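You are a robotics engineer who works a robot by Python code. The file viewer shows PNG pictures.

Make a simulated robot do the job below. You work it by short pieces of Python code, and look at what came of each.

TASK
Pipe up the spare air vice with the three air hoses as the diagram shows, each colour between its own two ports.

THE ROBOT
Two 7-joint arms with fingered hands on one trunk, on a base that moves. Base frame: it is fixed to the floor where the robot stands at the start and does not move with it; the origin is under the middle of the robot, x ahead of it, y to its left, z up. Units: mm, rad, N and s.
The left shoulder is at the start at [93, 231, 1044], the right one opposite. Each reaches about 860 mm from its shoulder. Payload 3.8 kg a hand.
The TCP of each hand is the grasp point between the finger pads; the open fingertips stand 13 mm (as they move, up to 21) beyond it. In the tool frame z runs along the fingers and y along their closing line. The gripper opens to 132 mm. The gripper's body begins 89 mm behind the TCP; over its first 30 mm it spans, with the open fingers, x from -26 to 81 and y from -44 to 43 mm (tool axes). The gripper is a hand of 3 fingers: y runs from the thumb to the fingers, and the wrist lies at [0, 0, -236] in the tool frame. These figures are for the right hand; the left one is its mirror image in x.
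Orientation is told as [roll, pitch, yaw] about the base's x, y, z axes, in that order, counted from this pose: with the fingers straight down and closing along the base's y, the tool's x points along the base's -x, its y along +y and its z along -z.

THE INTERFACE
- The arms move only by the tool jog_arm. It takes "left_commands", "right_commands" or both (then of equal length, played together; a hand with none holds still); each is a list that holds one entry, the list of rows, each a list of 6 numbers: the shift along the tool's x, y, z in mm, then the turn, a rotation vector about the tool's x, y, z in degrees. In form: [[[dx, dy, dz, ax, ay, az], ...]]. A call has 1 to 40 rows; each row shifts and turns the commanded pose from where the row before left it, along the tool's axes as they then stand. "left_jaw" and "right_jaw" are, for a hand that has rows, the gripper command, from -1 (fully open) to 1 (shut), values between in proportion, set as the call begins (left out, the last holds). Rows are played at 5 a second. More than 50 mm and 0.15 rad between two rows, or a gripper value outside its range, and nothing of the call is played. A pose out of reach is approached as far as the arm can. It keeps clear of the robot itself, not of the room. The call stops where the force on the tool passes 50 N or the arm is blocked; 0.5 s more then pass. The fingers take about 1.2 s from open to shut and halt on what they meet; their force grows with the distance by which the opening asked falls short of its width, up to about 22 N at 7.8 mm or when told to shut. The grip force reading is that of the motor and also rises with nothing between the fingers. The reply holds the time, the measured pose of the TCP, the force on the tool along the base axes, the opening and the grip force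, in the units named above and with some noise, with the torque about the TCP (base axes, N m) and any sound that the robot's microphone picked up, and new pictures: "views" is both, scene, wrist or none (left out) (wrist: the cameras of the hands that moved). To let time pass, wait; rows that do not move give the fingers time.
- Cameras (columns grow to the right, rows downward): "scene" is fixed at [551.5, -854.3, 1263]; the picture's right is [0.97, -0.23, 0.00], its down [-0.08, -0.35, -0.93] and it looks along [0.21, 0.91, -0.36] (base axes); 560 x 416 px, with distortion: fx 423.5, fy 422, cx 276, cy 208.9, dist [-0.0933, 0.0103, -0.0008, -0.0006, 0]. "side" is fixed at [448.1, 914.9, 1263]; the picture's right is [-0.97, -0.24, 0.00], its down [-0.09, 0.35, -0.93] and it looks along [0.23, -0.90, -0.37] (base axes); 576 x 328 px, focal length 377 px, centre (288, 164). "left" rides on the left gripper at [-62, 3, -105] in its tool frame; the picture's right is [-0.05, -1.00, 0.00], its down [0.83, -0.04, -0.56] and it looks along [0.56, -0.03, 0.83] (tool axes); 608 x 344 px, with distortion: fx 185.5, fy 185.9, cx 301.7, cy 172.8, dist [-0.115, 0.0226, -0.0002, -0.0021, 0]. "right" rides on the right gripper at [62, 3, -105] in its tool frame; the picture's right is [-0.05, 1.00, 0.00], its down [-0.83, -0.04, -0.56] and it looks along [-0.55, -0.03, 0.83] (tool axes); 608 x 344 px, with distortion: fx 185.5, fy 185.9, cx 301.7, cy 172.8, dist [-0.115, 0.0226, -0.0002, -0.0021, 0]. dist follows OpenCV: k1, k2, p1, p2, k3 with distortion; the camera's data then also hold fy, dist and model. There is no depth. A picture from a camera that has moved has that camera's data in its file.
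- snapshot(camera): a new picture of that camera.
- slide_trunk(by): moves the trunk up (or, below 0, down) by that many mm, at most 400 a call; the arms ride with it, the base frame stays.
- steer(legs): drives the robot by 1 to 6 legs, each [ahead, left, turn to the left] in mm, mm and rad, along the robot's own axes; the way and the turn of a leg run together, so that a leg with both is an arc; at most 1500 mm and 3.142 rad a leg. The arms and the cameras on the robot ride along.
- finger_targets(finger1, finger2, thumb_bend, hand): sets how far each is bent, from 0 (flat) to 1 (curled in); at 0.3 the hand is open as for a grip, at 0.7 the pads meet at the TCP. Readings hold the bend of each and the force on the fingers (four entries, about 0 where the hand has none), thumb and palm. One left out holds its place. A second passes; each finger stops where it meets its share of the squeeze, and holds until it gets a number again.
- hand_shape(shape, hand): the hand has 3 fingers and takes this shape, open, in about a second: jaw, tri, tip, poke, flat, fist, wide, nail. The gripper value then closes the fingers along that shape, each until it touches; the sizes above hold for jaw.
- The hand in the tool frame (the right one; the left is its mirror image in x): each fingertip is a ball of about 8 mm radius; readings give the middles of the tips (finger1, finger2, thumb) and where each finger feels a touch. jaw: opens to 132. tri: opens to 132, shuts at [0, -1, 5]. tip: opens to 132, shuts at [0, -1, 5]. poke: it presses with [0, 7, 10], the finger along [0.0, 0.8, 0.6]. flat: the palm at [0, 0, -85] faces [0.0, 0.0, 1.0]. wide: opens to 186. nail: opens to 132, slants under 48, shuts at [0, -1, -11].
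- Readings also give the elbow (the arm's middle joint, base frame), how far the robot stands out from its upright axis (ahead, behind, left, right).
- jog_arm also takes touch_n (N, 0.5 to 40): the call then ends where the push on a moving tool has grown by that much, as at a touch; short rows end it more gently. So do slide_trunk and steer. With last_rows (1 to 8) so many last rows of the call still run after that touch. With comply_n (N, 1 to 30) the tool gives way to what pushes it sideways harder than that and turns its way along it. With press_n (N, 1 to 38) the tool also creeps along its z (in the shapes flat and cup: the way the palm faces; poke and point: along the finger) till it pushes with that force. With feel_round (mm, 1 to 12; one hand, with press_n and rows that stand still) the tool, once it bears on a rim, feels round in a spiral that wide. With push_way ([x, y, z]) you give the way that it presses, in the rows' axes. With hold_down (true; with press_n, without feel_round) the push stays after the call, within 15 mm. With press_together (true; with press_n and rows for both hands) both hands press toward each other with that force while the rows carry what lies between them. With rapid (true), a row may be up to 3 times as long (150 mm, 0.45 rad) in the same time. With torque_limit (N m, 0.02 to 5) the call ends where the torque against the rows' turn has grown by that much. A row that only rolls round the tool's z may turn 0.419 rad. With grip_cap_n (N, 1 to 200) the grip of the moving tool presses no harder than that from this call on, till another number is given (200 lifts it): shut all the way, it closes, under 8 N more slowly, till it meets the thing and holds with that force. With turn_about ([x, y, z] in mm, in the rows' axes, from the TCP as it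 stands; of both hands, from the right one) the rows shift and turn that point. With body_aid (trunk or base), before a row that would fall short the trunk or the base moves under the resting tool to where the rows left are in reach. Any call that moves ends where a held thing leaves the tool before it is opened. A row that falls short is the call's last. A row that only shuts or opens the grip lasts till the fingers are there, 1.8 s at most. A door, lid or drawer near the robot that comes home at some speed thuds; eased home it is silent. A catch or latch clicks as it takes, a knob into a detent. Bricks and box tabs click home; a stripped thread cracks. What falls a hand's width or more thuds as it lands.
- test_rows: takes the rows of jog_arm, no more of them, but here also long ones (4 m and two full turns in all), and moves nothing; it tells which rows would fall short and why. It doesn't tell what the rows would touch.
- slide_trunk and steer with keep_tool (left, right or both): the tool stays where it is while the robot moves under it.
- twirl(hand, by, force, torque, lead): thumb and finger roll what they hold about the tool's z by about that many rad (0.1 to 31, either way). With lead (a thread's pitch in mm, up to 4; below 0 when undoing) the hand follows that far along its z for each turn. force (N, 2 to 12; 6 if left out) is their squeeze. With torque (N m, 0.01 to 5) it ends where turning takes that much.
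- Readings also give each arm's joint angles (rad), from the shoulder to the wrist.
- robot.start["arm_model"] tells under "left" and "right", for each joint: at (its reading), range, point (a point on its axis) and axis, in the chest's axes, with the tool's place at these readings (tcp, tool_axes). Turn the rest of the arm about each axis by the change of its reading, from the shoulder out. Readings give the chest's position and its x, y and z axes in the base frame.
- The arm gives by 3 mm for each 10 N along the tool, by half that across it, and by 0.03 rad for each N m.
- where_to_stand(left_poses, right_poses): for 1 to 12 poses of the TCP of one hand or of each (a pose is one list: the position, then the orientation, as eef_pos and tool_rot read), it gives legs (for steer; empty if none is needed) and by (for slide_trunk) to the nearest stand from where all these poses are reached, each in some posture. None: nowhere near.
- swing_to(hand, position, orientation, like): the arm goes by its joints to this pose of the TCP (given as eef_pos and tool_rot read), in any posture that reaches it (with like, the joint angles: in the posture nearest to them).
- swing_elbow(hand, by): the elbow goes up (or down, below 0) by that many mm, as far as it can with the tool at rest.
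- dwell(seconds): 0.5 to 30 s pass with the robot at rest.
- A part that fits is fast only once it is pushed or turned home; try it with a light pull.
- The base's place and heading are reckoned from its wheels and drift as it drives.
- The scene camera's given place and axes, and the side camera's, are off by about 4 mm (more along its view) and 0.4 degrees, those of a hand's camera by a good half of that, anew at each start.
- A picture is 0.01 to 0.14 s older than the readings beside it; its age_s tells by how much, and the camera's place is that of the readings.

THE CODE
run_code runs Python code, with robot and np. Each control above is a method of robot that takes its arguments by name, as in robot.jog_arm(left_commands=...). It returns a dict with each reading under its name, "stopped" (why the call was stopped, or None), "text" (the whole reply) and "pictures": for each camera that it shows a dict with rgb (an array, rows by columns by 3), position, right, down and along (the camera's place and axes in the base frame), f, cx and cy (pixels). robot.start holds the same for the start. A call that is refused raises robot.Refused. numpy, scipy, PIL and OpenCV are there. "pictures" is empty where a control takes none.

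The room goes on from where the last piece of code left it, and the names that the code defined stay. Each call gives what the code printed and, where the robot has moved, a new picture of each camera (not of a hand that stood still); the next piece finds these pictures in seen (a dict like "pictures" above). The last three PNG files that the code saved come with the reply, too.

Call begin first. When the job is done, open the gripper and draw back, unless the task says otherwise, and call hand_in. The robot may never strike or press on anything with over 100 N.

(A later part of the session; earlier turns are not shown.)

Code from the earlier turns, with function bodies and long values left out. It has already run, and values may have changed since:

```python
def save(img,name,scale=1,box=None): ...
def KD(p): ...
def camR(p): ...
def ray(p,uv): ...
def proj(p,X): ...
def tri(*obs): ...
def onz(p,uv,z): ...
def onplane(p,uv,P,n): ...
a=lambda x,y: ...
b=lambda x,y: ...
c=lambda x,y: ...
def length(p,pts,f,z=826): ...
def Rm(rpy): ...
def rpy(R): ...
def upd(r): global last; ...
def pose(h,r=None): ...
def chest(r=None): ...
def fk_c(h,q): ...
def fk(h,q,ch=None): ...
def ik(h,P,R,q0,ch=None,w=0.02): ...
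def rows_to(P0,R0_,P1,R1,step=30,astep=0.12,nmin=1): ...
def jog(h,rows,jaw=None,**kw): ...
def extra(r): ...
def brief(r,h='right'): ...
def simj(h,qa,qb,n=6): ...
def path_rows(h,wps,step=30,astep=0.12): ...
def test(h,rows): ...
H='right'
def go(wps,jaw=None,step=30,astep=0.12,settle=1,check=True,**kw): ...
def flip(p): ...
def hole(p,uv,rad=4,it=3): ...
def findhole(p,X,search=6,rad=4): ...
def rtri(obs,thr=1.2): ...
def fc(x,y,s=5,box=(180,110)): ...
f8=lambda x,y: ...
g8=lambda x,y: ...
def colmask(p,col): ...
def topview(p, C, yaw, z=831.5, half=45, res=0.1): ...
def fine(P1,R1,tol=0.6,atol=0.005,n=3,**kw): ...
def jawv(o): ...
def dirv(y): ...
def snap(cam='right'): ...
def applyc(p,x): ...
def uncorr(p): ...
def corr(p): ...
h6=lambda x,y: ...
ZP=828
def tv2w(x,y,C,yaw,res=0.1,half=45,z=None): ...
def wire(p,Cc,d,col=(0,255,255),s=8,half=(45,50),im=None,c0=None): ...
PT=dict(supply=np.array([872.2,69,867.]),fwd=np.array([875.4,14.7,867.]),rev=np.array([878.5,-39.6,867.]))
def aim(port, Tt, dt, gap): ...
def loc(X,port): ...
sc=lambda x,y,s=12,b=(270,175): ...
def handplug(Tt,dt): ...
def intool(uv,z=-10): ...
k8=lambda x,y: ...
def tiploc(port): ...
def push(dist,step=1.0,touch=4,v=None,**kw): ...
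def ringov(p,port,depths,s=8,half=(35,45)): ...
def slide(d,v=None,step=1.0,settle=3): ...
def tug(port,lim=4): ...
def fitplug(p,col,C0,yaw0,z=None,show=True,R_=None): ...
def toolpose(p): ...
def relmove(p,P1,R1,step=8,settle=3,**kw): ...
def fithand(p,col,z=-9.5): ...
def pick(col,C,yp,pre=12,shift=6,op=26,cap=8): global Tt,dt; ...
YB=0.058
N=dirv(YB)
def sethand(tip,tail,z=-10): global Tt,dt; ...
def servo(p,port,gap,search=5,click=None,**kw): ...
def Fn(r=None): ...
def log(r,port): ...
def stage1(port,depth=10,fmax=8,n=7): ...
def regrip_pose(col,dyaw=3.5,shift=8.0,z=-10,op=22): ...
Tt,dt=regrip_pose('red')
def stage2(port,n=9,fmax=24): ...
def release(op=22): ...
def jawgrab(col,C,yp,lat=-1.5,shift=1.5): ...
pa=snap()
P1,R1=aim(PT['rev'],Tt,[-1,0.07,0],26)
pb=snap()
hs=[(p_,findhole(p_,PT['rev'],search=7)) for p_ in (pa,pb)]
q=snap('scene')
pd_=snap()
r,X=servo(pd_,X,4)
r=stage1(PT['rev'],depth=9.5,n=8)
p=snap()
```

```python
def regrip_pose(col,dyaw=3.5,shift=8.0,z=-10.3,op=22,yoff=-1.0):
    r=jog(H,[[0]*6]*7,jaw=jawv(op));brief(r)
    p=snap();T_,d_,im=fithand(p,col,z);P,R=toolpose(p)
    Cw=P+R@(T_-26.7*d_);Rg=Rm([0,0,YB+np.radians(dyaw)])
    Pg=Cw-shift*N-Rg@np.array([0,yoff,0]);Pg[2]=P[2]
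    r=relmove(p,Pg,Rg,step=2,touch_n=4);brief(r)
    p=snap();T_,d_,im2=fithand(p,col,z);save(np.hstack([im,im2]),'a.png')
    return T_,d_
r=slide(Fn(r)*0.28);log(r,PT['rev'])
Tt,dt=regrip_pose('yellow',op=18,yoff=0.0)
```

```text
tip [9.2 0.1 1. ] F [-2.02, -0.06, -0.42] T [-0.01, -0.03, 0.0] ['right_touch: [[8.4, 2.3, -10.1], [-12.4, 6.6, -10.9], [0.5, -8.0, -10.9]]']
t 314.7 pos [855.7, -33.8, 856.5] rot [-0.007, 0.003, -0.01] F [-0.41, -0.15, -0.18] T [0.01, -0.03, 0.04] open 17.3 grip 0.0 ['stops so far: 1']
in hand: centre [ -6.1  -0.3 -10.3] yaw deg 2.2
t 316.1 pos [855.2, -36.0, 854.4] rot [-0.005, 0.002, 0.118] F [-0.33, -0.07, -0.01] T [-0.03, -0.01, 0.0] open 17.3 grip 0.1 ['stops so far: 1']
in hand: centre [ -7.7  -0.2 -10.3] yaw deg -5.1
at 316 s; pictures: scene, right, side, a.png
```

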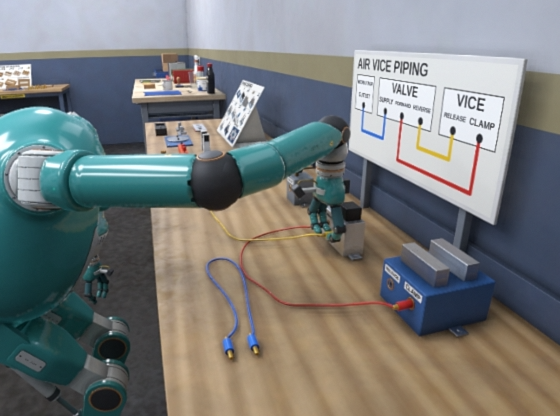

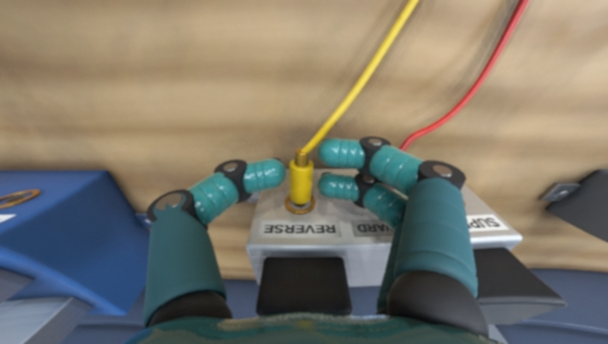

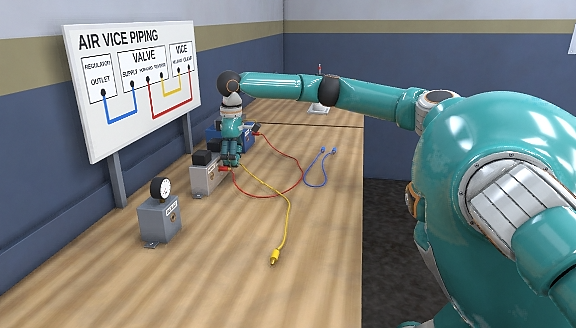

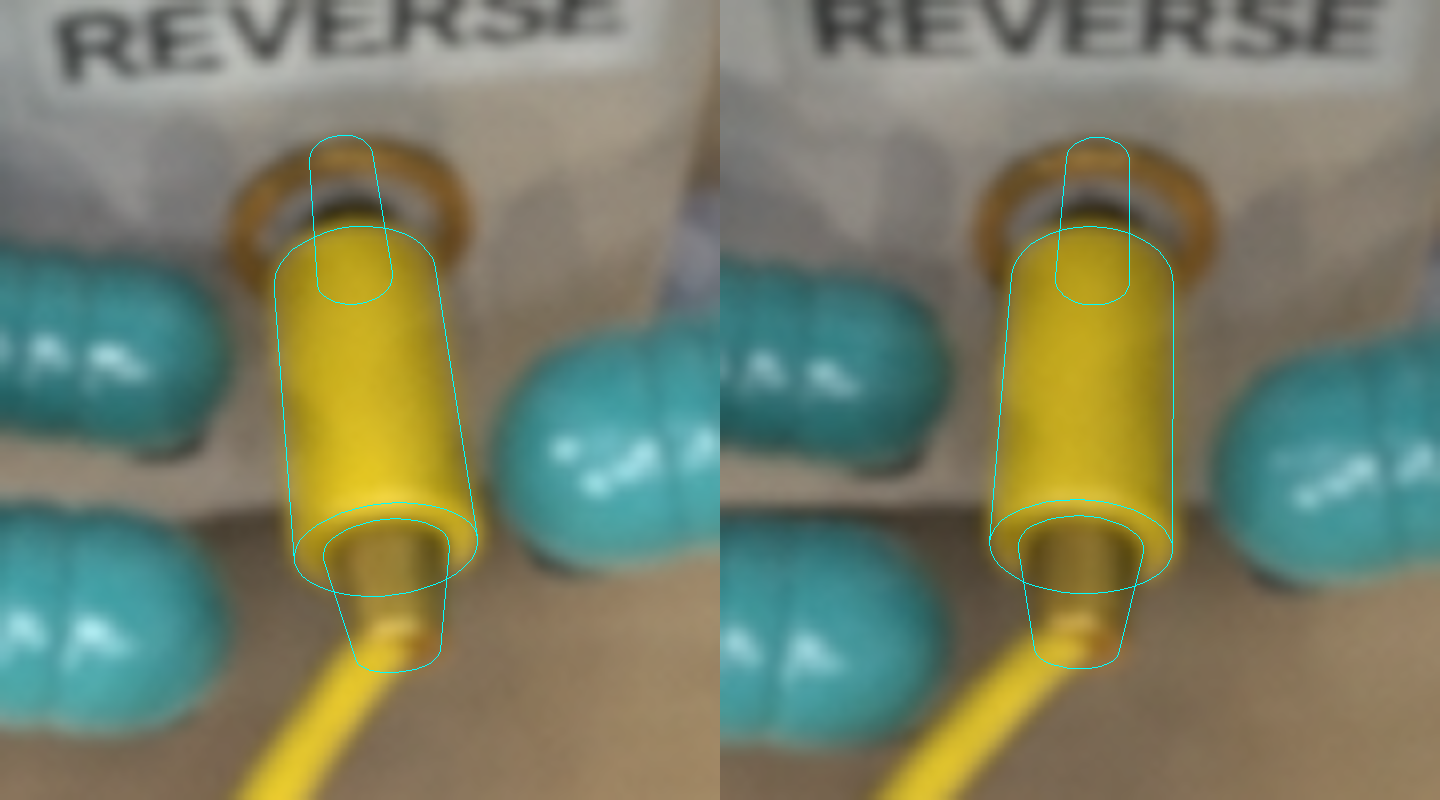

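```python
print(stage2(PT['rev']))
```

```text
tip [ 8.2 -1.5 -1.3] F [-0.43, -0.34, 0.12] T [0.01, -0.02, -0.06] ['right_touch: [[10.5, 1.5, -9.5], [-11.6, 4.8, -11.3], [0.3, -7.9, -11.4]]']
  tip [ 8.4 -1.4 -1.3] F [-3.04, -2.13, 0.22] T [0.0, -0.02, -0.06] ['right_touch: [[10.2, 1.7, -9.6], [-10.8, 5.1, -9.9], [-0.1, -7.9, -10.8]]']
  tip [ 9.  -1.5 -1.8] F [-8.3, -1.64, 1.24] T [0.05, -0.1, -0.08] ['right_touch: [[10.7, 0.8, -9.1], [-11.2, 4.8, -11.1], [-0.3, -7.8, -10.6]]']
  tip [10.7 -1.4  0.7] F [-12.37, -1.82, 0.98] T [0.01, -0.13, -0.08] ['right_touch: [[10.8, 1.8, -8.6], [-9.9, 4.7, -9.5], [0.1, -8.4, -10.7]]']
  tip [12.1 -1.6  0.3] F [-16.35, -0.86, 1.12] T [0.03, -0.16, -0.08] ['right_touch: [[10.7, 1.5, -9.2], [-12.0, 3.9, -10.3], [-0.3, -7.9, -11.3]]']
  tip [14.   0.5 -0.4] F [-12.88, -0.72, 1.63] T [0.02, -0.13, -0.06] ['right_touch: [[11.4, 2.4, -9.2], [-11.8, 5.3, -10.4], [-0.4, -7.6, -10.8]]']
  tip [16.  -0.9  0. ] F [-15.12, -1.99, 1.3] T [0.04, -0.16, -0.12] ['right_touch: [[11.5, 1.8, -9.7], [-11.0, 5.3, -9.9], [0.4, -7.7, -11.2]]', 'heard: snap']
  tip [16.2 -0.8 -0.1] F [-17.71, -2.25, 2.14] T [0.0, -0.2, -0.13] ['right_touch: [[10.4, 2.2, -9.1], [-10.7, 5.3, -9.6], [-0.2, -8.2, -10.7]]']
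  tip [15.8 -0.9  0.3] F [-10.26, -0.88, 0.82] []
  tip [14.3 -1.4 -0.6] F [-0.59, 0.05, 1.84] []
  tip [14.3 -1.4 -0.7] F [-0.42, -0.06, 2.21] []
  tip [14.  -1.5 -0.8] F [3.23, 1.17, 1.94] []
  tip [13.8 -1.6 -0.8] F [5.9, 1.11, 1.94] []
  tip [13.9 -1.4 -0.9] F [3.85, -0.46, 2.33] T [0.0, 0.03, -0.04] ['right_touch: [[10.5, 1.7, -8.3], [-11.3, 4.9, -9.8], [0.4, -8.1, -11.1]]']
True
at 332 s; pictures: scene, right, side, a.png
```

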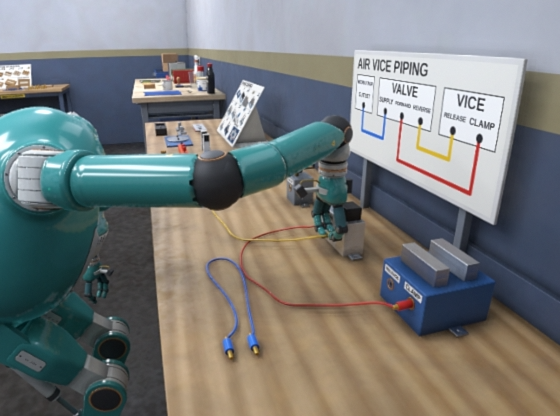

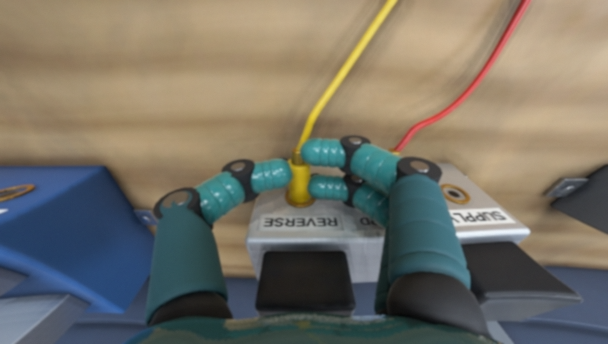

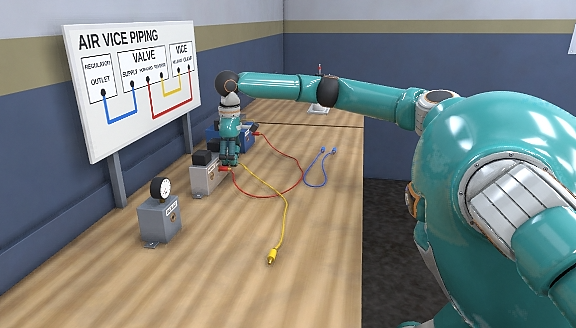

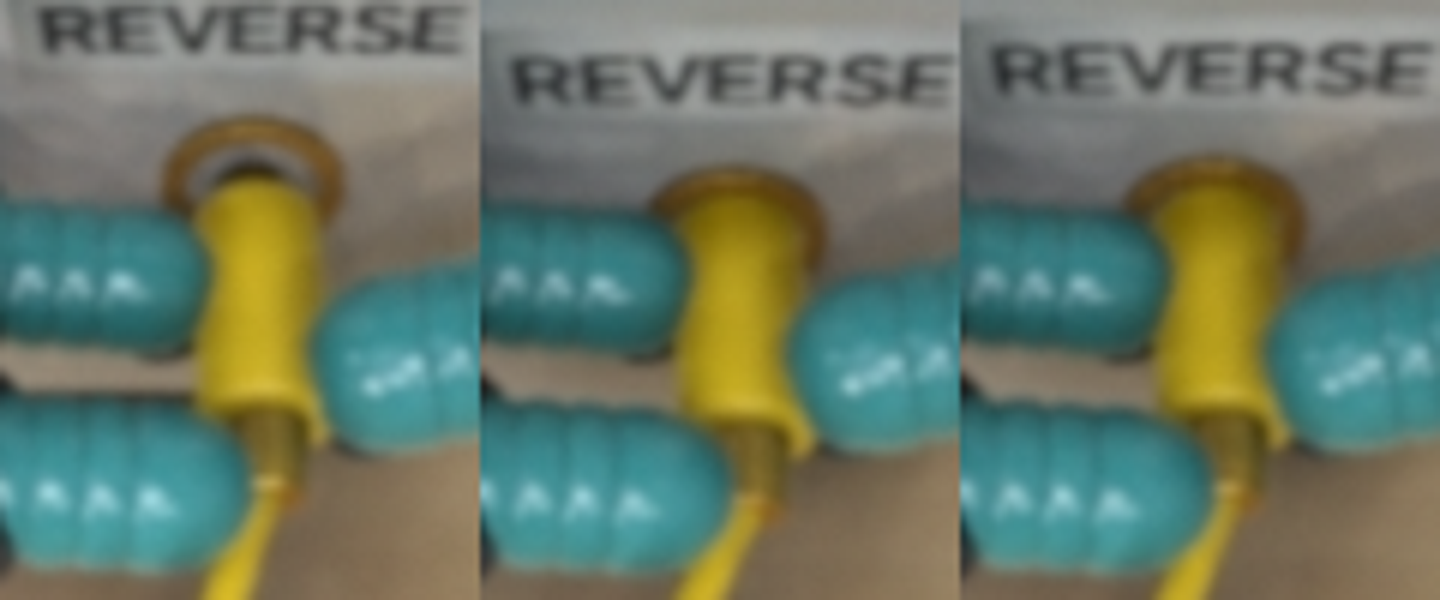

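```python
r=slide(1.2)
p=release(op=18);save(flip(p),'b.png',6,(230,90,380,210))
q=snap('side');Cy=onz(q,(273.5,256),ZP+2);T1=onz(q,(270,264),ZP+2);print(Cy,T1)
ya=np.arctan2(*(T1-Cy)[[1,0]]);print(ya)
r=go([([740,80,930],Rm([0,0,0.5])),(np.array([Cy[0],Cy[1],875])-10*dirv(ya),Rm([0,0,ya]))],jaw=jawv(40),step=25,settle=3);brief(r);print(r['right_joint angles'],r['right_elbow'])
p=snap();CA,yA=fitplug(p,'yellow',Cy,ya);print(CA,yA)
save(wire(p,CA,dirv(yA)),'a.png')
```

```text
t 334.8 pos [860.5, -34.5, 854.8] rot [-0.004, -0.001, 0.119] F [0.23, -0.43, 0.64] T [-0.02, -0.05, 0.0] open 18.5 grip 0.0 ['stops so far: 1']
t 337.8 pos [834.5, -35.0, 905.3] rot [-0.004, -0.001, 0.119] F [-0.5, 0.0, -0.3] T [0.01, 0.0, 0.01] open 18.5 grip 0.1 ['stops so far: 1']
[624.9 325.2 830. ] [624.2 351.2 830. ]
1.596534522709788
t 342.1 pos [625.3, 312.2, 872.8] rot [-0.001, 0.003, 1.594] F [0.06, 0.31, 0.12] T [0.01, 0.01, 0.03] open 38.4 grip 0.1 ['stops so far: 1']
[2.18, 0.424, -1.183, 1.576, 1.653, -1.71, -1.471] [631.9, 17.5, 1065.4]
[631.1 326.2 828. ] 1.6530055320098052
at 342 s; pictures: scene, right, side, b.png, a.png
```

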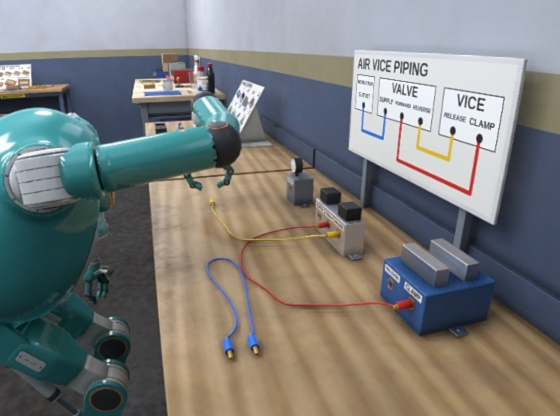

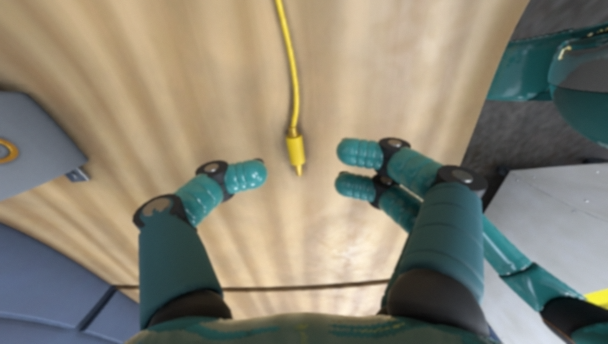

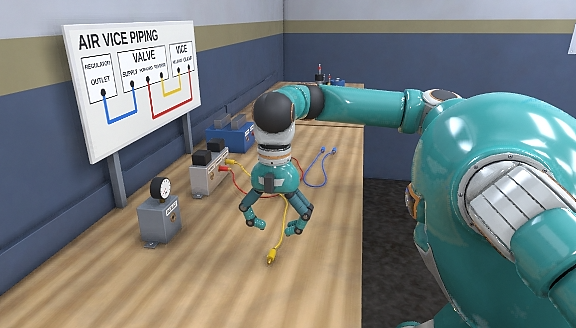

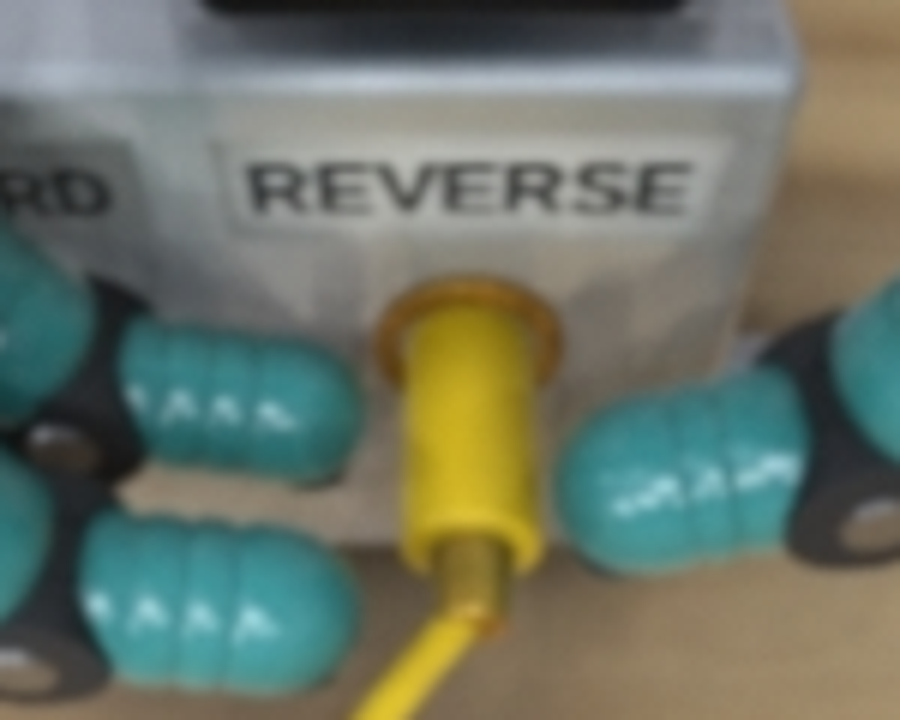

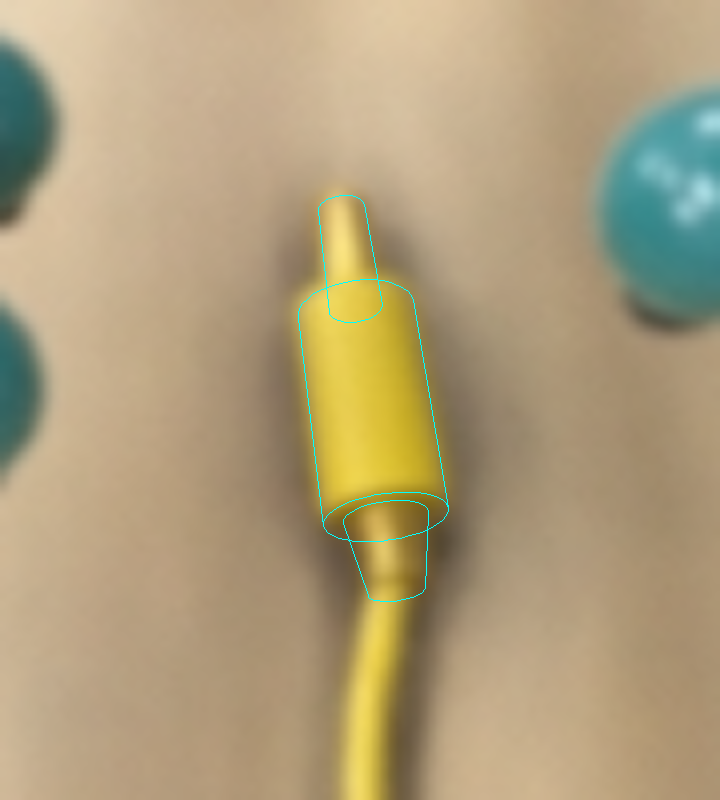

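```python
Rrev=Rm([0,0,yA-np.pi])
G=np.array([CA[0],CA[1],0])
r=go([(G+[0,0,875],Rm([0,0,0.1])),(G+[0,0,860],Rrev)],jaw=jawv(26),step=25,astep=0.14,settle=3);brief(r);print(r['right_joint angles'],r['right_elbow'])
p=snap();CA,yA=fitplug(p,'yellow',CA,yA);print(CA,yA)
save(wire(p,CA,dirv(yA)),'a.png')
```

```text
t 347.4 pos [631.9, 327.8, 860.6] rot [0.002, 0.006, -1.485] F [0.38, 0.0, -0.16] T [0.01, -0.03, 0.0] open 25.6 grip 0.0 ['stops so far: 1']
[2.274, 0.417, -1.323, 1.515, 1.737, -1.581, 1.567] [626.9, 29.3, 1089.7]
[632.6 327.4 828. ] 1.6519811122340768
at 347 s; pictures: scene, right, side, a.png
```

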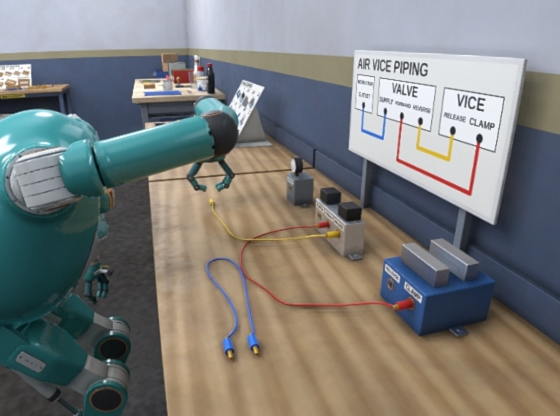

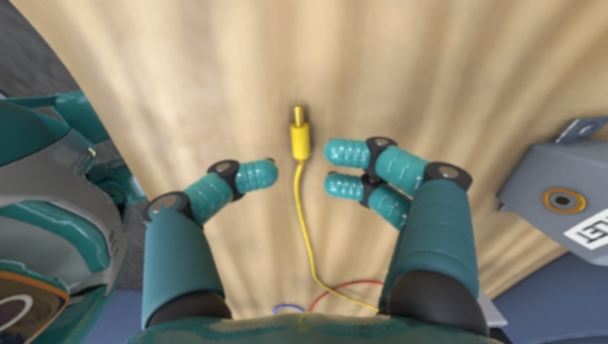

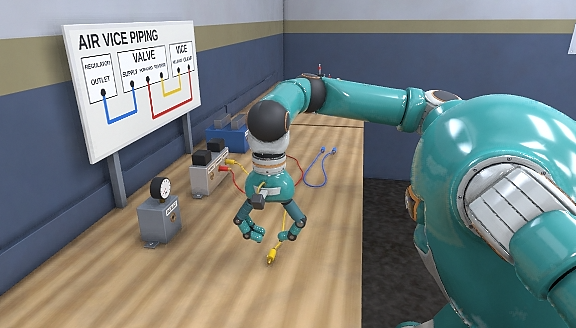

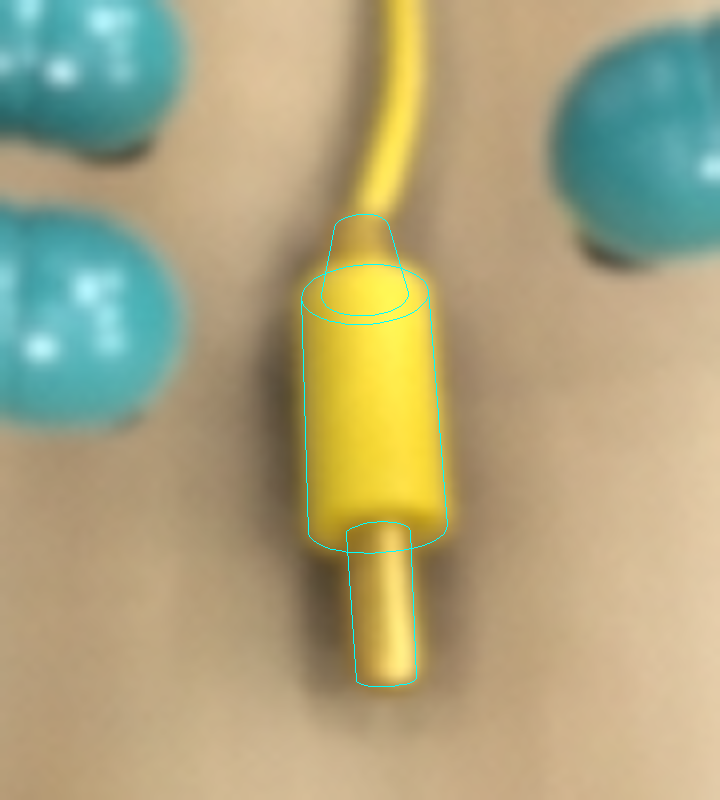

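```python
def nailgrab(p,G,Rg,cap=8):
    r=relmove(p,np.array([G[0],G[1],838]),Rg,step=10,settle=1)
    r=jog(H,[[0,0,2,0,0,0]]*14,touch_n=2);brief(r)
    if r['right_eef_pos'][2]>821: print('too high');return None
    r=jog(H,[[0]*6]*4,press_n=3)
    r=jog(H,[[0]*6]*10,jaw=1,grip_cap_n=cap,press_n=3);brief(r)
    r=jog(H,[[0,0,-4,0,0,0]]*3+[[0]*6]*2);brief(r)
    return r
def putdown(op=26):
    r=jog(H,[[0,0,2,0,0,0]]*12,touch_n=2);brief(r)
    r=jog(H,[[0]*6]*6,jaw=jawv(op))
    P,R=pose(H)
    r=go([(P+[0,0,45],R)],step=10,settle=1);return P,R
r=nailgrab(p,CA-1.5*dirv(yA),Rm([0,0,yA-np.pi]))
if r is not None and r['right_opening']>3:
    r=go([([595,270,835],Rm([0,0,-0.6])),([580,170,832],Rm([0,0,np.radians(28)]))],step=12,astep=0.07,settle=2);brief(r)
    if not r['stopped']:
        P,R=putdown()
        p=snap();CA,yA=fitplug(p,'yellow',P,rpy(R)[2]-np.pi);print(CA,np.degrees(yA));save(wire(p,CA,dirv(yA)),'a.png')
```

```text
t 351.6 pos [630.5, 325.8, 816.7] rot [-0.003, -0.003, -1.483] F [-0.1, -0.2, 0.4] T [0.03, 0.0, -0.01] open 26.1 grip 0.0 ['right_touch: [[12.8, 16.6, -3.7], -, -]', 'stops so far: 1', "stopped in row 12 (right hand): the force on the tool changed by as much as was asked; the commanded pose now lies on the row's line, as far along as the tool got"]
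t 354.7 pos [631.6, 325.7, 816.8] rot [-0.001, -0.003, -1.483] F [0.54, -0.04, 2.96] T [0.02, -0.02, -0.02] open 10.1 grip 8.0 ['right_touch: [[12.1, 6.3, -11.1], [-11.7, 7.3, -9.3], [0.1, -8.8, -11.2]]', 'stops so far: 1']
t 355.8 pos [631.4, 326.0, 827.3] rot [-0.003, -0.003, -1.483] F [-0.15, -0.02, -0.23] T [0.01, 0.02, 0.02] open 9.8 grip 7.8 ['right_touch: [[11.3, 5.4, -11.0], [-11.5, 4.9, -10.0], [-1.1, -7.8, -10.5]]', 'stops so far: 1']
t 362.2 pos [581.0, 170.9, 832.2] rot [0.005, 0.0, 0.484] F [0.08, -0.08, -0.01] T [0.02, -0.01, 0.0] open 10.1 grip 8.2 ['right_touch: [[11.9, 5.1, -10.4], [-10.6, 5.3, -11.6], [0.1, -8.9, -11.0]]', 'stops so far: 1']
t 364.6 pos [579.9, 170.7, 817.5] rot [0.003, 0.0, 0.483] F [-0.2, 0.5, 0.0] T [-0.04, -0.02, 0.0] open 10.2 grip 8.1 ['right_touch: [[12.3, 5.0, -11.3], [-11.2, 4.9, -11.3], [-0.3, -8.6, -11.3]]', 'stops so far: 1', "stopped in row 10 (right hand): the force on the tool changed by as much as was asked; the commanded pose now lies on the row's line, as far along as the tool got"]
[581.4 165.9 828. ] -161.36847063562342
at 369 s; pictures: scene, right, side, a.png
```

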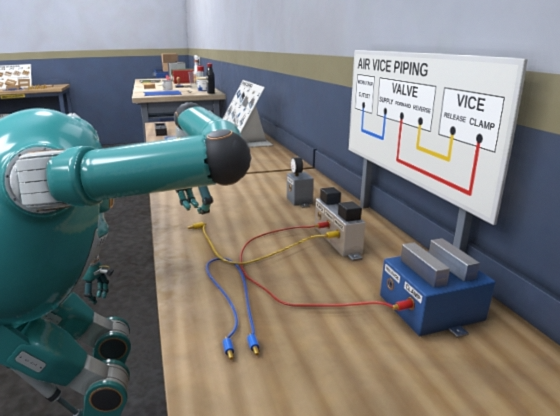

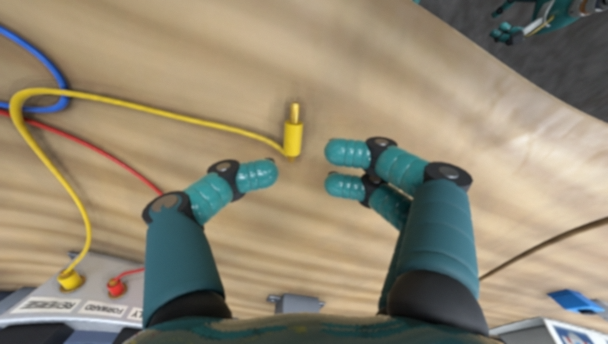

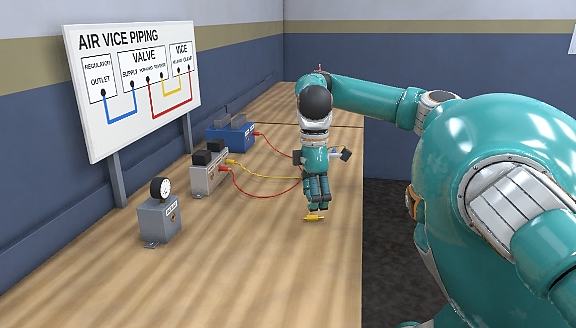

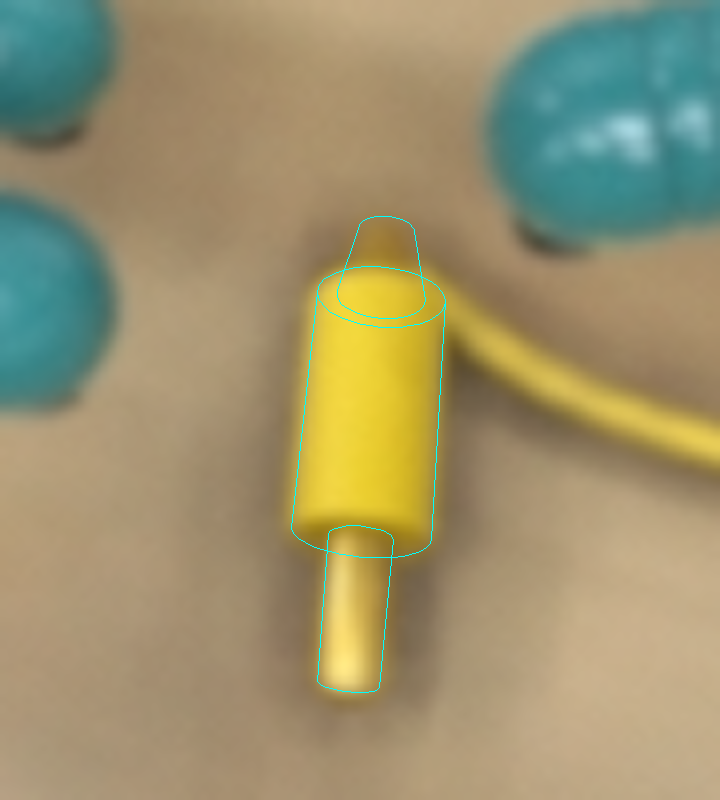

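```python
r=nailgrab(p,CA+2.0*dirv(yA),Rm([0,0,yA+np.pi]))
p=snap();save(flip(p),'a.png',6,(230,110,380,230))
```

```text
t 373.0 pos [579.5, 162.3, 817.4] rot [-0.005, 0.0, 0.328] F [-0.2, 0.2, 0.6] T [0.0, -0.01, 0.01] open 26.3 grip 0.1 ['right_touch: [-, [-11.7, 17.9, -3.1], -]', 'stops so far: 1', "stopped in row 12 (right hand): the force on the tool changed by as much as was asked; the commanded pose now lies on the row's line, as far along as the tool got"]
t 376.6 pos [578.5, 163.8, 816.3] rot [-0.005, 0.0, 0.328] F [-0.14, 0.2, 2.52] T [0.02, 0.0, -0.01] open 9.7 grip 8.1 ['right_touch: [[8.4, 6.8, -8.6], [-11.6, 7.0, -8.5], [0.1, -8.1, -10.2]]', 'stops so far: 1']
t 377.7 pos [580.9, 162.8, 827.3] rot [-0.005, 0.0, 0.328] F [0.06, -0.52, -0.3] T [-0.03, 0.02, 0.01] open 9.5 grip 5.7 ['right_touch: [[9.6, 6.4, -9.9], [-10.9, 5.2, -10.3], [0.5, -7.6, -11.3]]', 'stops so far: 1']
at 378 s; pictures: scene, right, side, a.png
```

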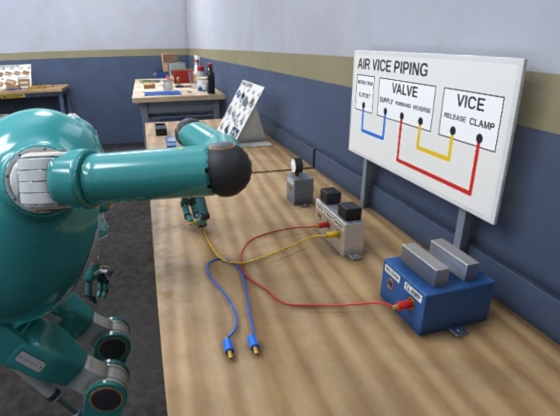

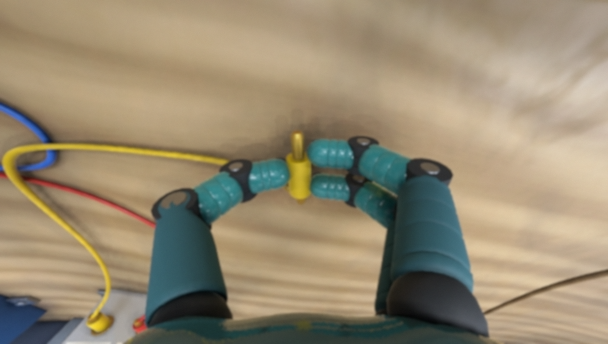

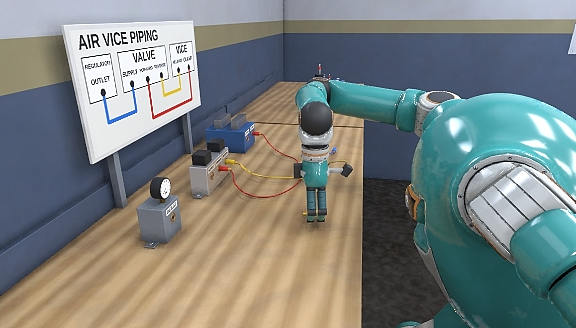

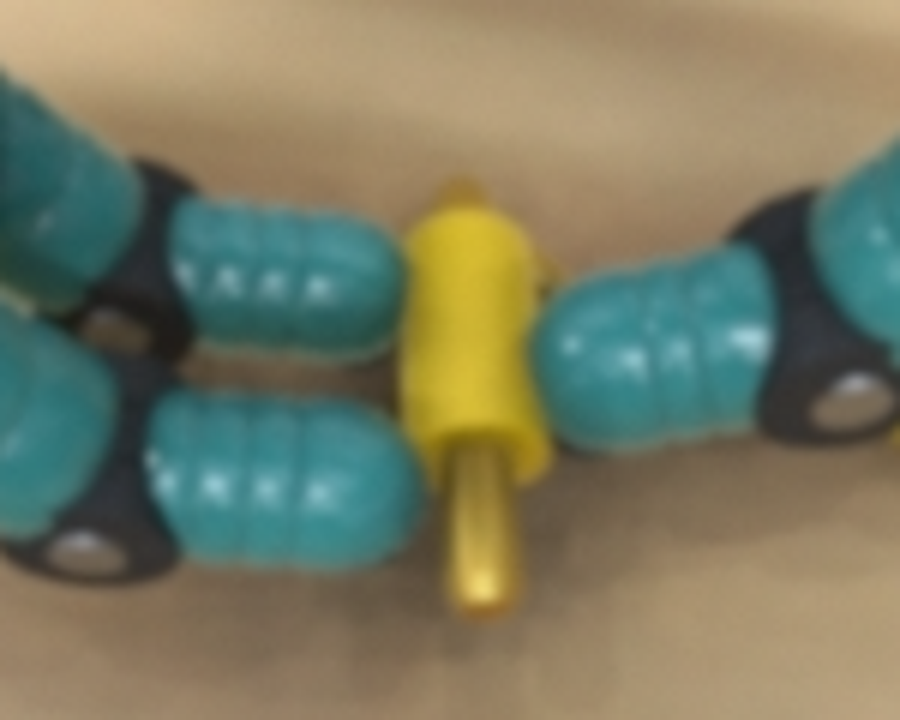

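```python
r=go([([585,140,890],Rm([0,0,0.35])),([620,0,965],Rm([0,0,0.6])),([680,-200,965],Rm([0,0,1.0])),([730,-385,900],Rm([0,0,1.27])),([732,-395,840],Rm([0,0,1.27]))],step=15,astep=0.07,settle=2)
brief(r);print(r['right_joint angles'],r['right_elbow'])
```

```text
t 388.8 pos [729.5, -394.4, 839.5] rot [-0.004, 0.007, 1.272] F [0.08, 0.06, -0.2] T [-0.04, -0.01, 0.01] open 8.9 grip 5.8 ['right_touch: [[7.7, 6.0, -9.5], [-11.7, 4.6, -10.4], [-0.3, -7.8, -11.1]]', 'stops so far: 1']
[1.55, 1.77, -1.1, 1.216, 1.798, -1.52, -2.915] [438.6, -343.7, 1083.2]
at 389 s; pictures: scene, right, side
```

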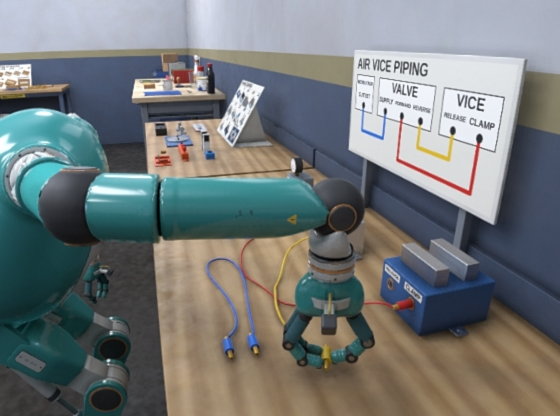

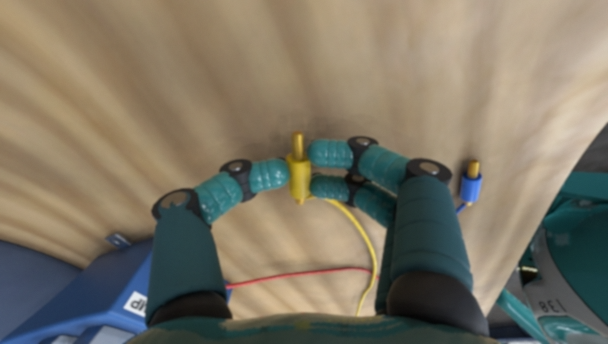

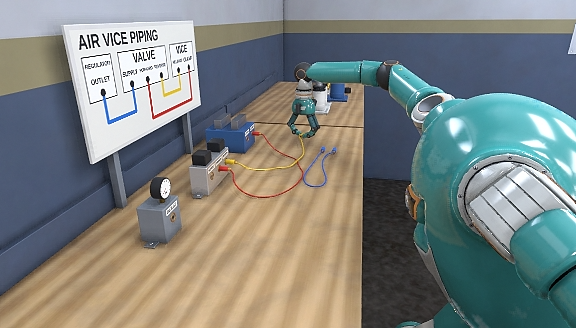

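```python
r=go([([765,-420,832],Rm([0,0,1.2]))],step=10,settle=2);brief(r)
P,R=putdown()
p=snap();CA,yA=fitplug(p,'yellow',P,rpy(R)[2]-np.pi);print(CA,np.degrees(yA));im=wire(p,CA,dirv(yA))
r=go([([730,-330,900],Rm([0,0,0.0]))],step=25,astep=0.13,settle=1);brief(r)
r=upd(robot.steer(legs=[[0,-170,0]]));print(r['robot x, y, heading'])
r=go([(np.array([CA[0],CA[1],870])-10*dirv(yA),Rm([0,0,yA]))],step=25,astep=0.13,settle=3);brief(r);print(r['right_joint angles'])
p=snap();CA,yA=fitplug(p,'yellow',CA,yA);print(CA,np.degrees(yA));save(np.hstack([im,wire(p,CA,dirv(yA))]),'a.png')
```

```text
t 390.3 pos [766.0, -419.3, 830.2] rot [0.008, -0.008, 1.2] F [0.3, -0.45, -0.04] T [0.01, 0.02, -0.02] open 8.9 grip 5.4 ['right_touch: [[7.7, 4.9, -10.4], [-11.2, 5.2, -10.2], [-0.2, -8.2, -11.0]]', 'stops so far: 1']
t 392.8 pos [766.3, -419.7, 816.5] rot [0.007, -0.006, 1.2] F [0.8, -0.6, 0.3] T [0.0, 0.05, -0.02] open 8.7 grip 7.3 ['right_touch: [[8.0, 5.6, -9.8], [-11.4, 4.6, -10.1], [-0.6, -7.7, -11.0]]', 'stops so far: 1', "stopped in row 10 (right hand): the force on the tool changed by as much as was asked; the commanded pose now lies on the row's line, as far along as the tool got"]
[ 770.7 -416.9  828. ] -106.17367823086944
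t 399.1 pos [730.7, -332.7, 896.6] rot [-0.003, -0.005, -0.002] F [0.1, -0.7, 1.1] T [0.0, -0.01, 0.0] open 26.4 grip 0.0 ['stops so far: 1']
[212.0, 6.3, 0.057]
t 405.0 pos [773.1, -407.7, 868.0] rot [0.005, -0.004, -1.851] F [0.12, -0.24, 0.31] T [0.02, 0.03, 0.0] open 26.4 grip 0.0 ['stops so far: 1']
[1.621, 1.613, -0.885, 1.522, 1.682, -1.705, 0.691]
[ 773.6 -413.4  828. ] -106.77814671486425
at 405 s; pictures: scene, right, left, side, a.png
```

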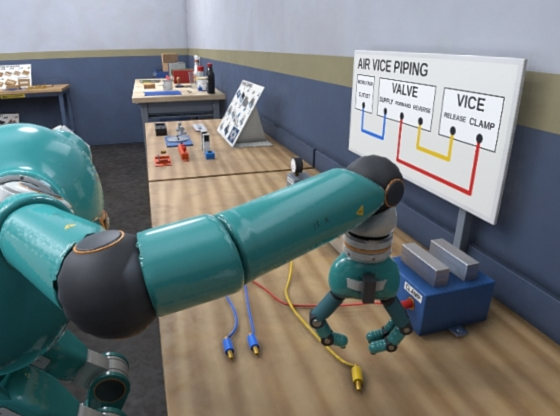

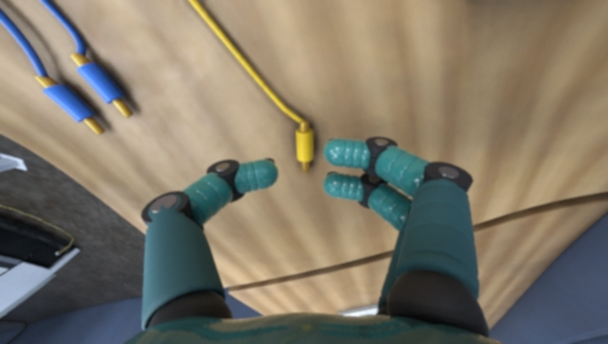

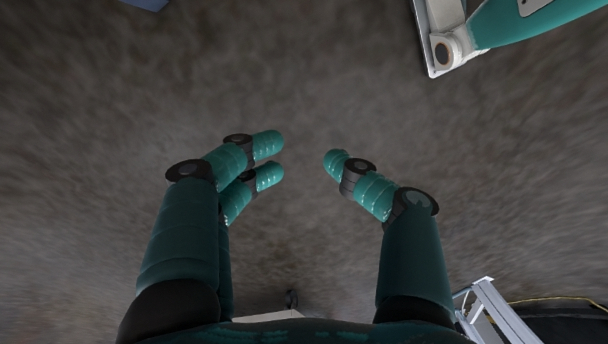

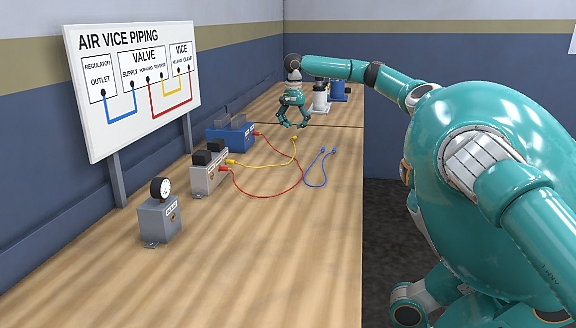

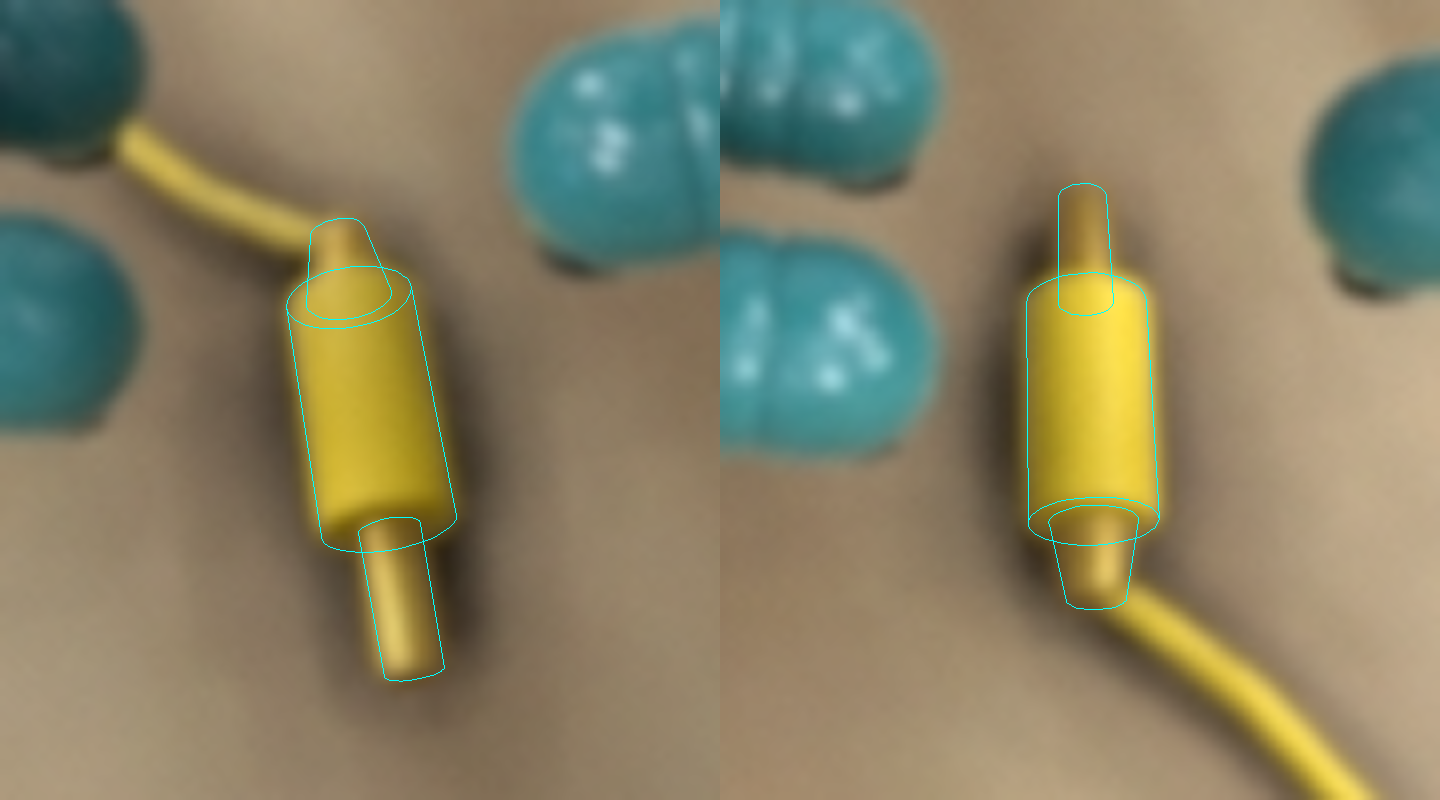

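```python
pick('yellow',CA,yA,pre=3,shift=6)
```

```text
t 407.4 pos [773.4, -406.8, 830.5] rot [-0.004, 0.002, -1.814] F [-0.11, 0.13, 0.01] T [-0.02, -0.03, 0.02] open 26.4 grip 0.1 ['stops so far: 1']
refit [ 772.5 -413.4  828. ] -1.8455235718357432 corr [ 1.4 -2.2 -1.6]
t 410.0 pos [776.3, -410.5, 816.7] rot [-0.003, 0.003, -1.796] F [-0.5, 0.3, 0.9] T [0.0, -0.04, -0.01] open 26.2 grip 0.1 ['right_touch: [-, [-12.8, 16.7, -3.1], -]', 'stops so far: 1', "stopped in row 7 (right hand): the force on the tool changed by as much as was asked; the commanded pose now lies on the row's line, as far along as the tool got"]
t 413.4 pos [776.8, -410.3, 816.2] rot [-0.001, 0.004, -1.795] F [0.48, -0.24, 2.89] T [-0.04, -0.03, 0.03] open 8.0 grip 8.0 ['right_touch: [[11.0, 5.3, -8.5], [-10.8, 7.1, -9.1], [-0.9, -7.7, -11.0]]', 'stops so far: 1']
t 414.9 pos [777.0, -408.8, 831.1] rot [-0.003, 0.004, -1.795] F [-0.43, 0.16, -0.34] T [-0.01, -0.02, 0.0] open 7.4 grip 8.3 ['right_touch: [[11.3, 4.0, -9.4], [-10.6, 4.4, -11.3], [-0.8, -8.6, -11.3]]', 'stops so far: 1']
[[11.3, 9.7, -11.1], [-11.9, 12.0, -10.5], [0.5, -14.5, -12.3]] [3.1, 3.3, 0.0, 0.0, 6.3, 0.0]
in hand: centre [-7.6 -1.1 -9.5] yaw deg -3.0
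at 415 s; pictures: scene, right, side, a.png
```

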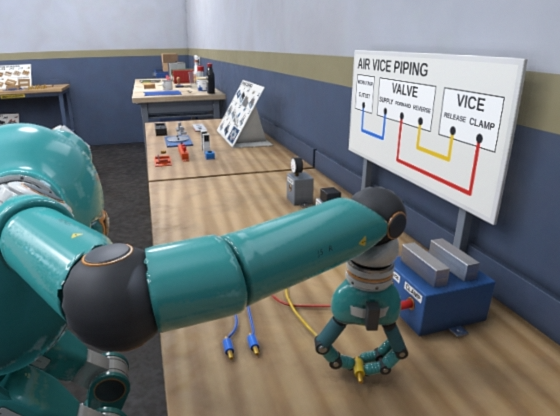

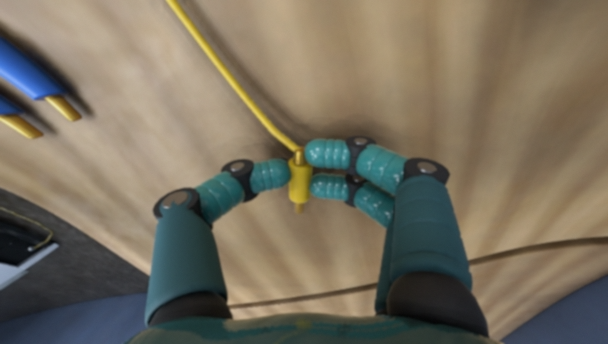

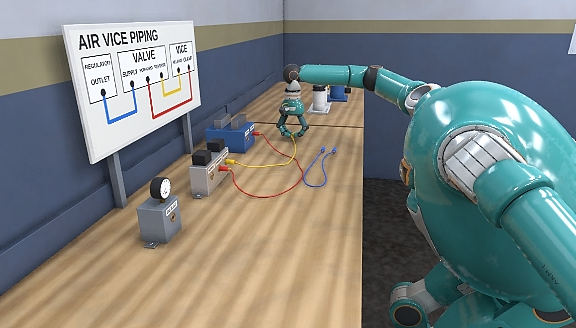

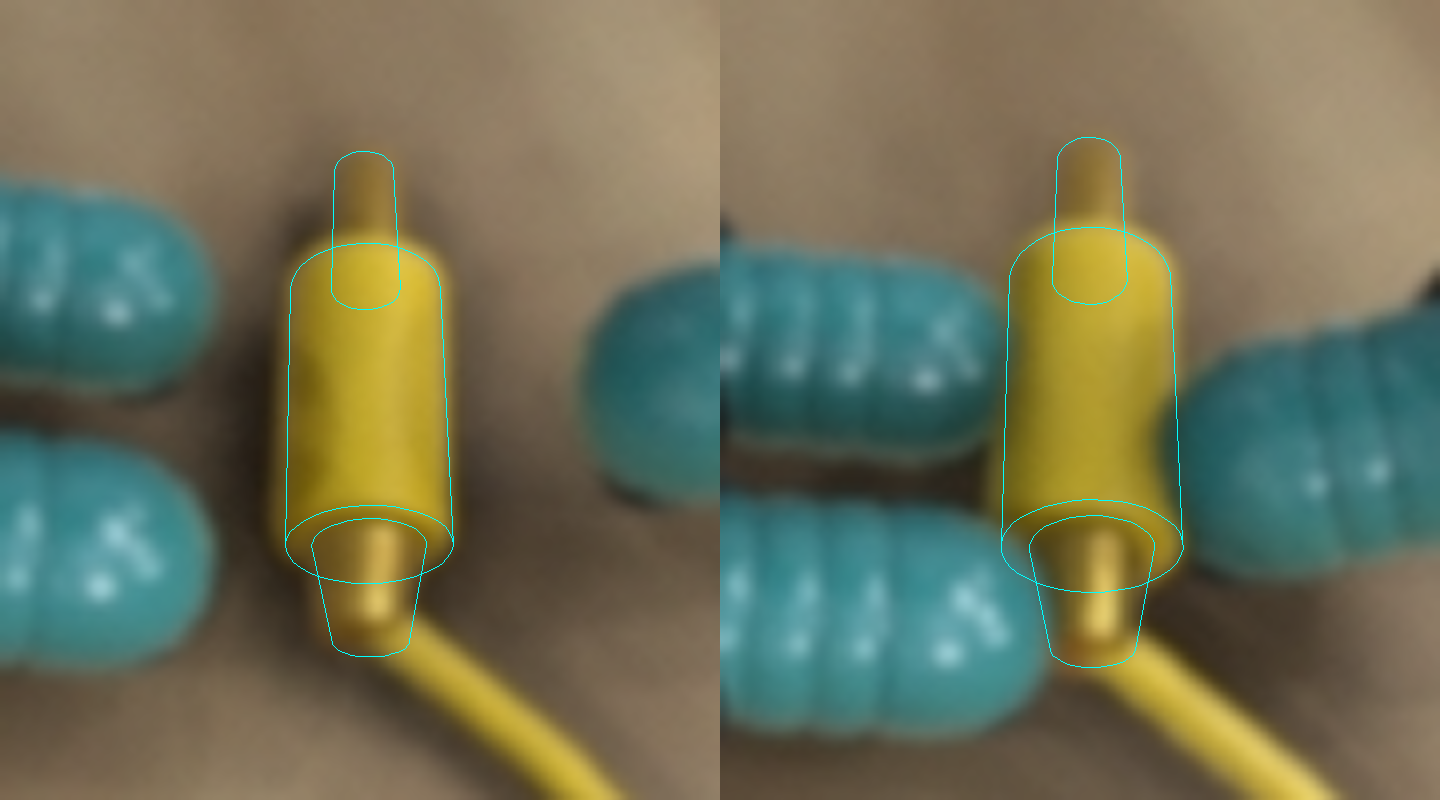

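```python
PT['release']=np.array([897,-256,866.])
P1,R1=aim(PT['release'],Tt,dt,42)
r=go([([777,-400,890],Rm([0,0,-1.7])),([790,-300,905],Rm([0,0,-0.6])),(P1+[0,10,28],R1)],step=12,astep=0.07,settle=3);brief(r);pa=snap()
h=findhole(pa,PT['release'],search=7,rad=3.3);X=onz(pa,h,865.8);print(X)
P1,R1=aim(X,Tt,dt,24)
r=go([(P1+[0,0,3],R1)],step=8,astep=0.06,settle=3);brief(r);pb=snap()
hs=[(p_,findhole(p_,X,search=5,rad=3.5)) for p_ in (pa,pb)];print(tri(*hs),[onz(*o,865.8) for o in hs])
save(flip(pb),'a.png',8,(230,70,380,210))
```

```text
t 422.0 pos [820.3, -250.6, 882.9] rot [0.0, 0.005, 0.11] F [-0.46, -0.26, 0.05] T [0.01, -0.05, -0.01] open 7.4 grip 8.0 ['right_touch: [[10.8, 4.3, -9.8], [-10.4, 4.9, -11.0], [-0.5, -8.1, -11.2]]', 'stops so far: 1']
[ 898.5 -253.9  865.8]
t 423.5 pos [840.6, -256.5, 859.6] rot [-0.004, -0.005, 0.11] F [-0.08, 0.18, -0.18] T [-0.01, 0.02, 0.01] open 7.4 grip 7.9 ['right_touch: [[11.0, 3.2, -11.0], [-11.4, 5.6, -11.2], [-1.3, -8.7, -10.9]]', 'stops so far: 1']
(array([ 903.6, -254.1,  861.5]), array([0.2, 0.2])) [array([ 898.5, -253.9,  865.8]), array([ 898.5, -254.4,  865.8])]
at 424 s; pictures: scene, right, side, a.png
```

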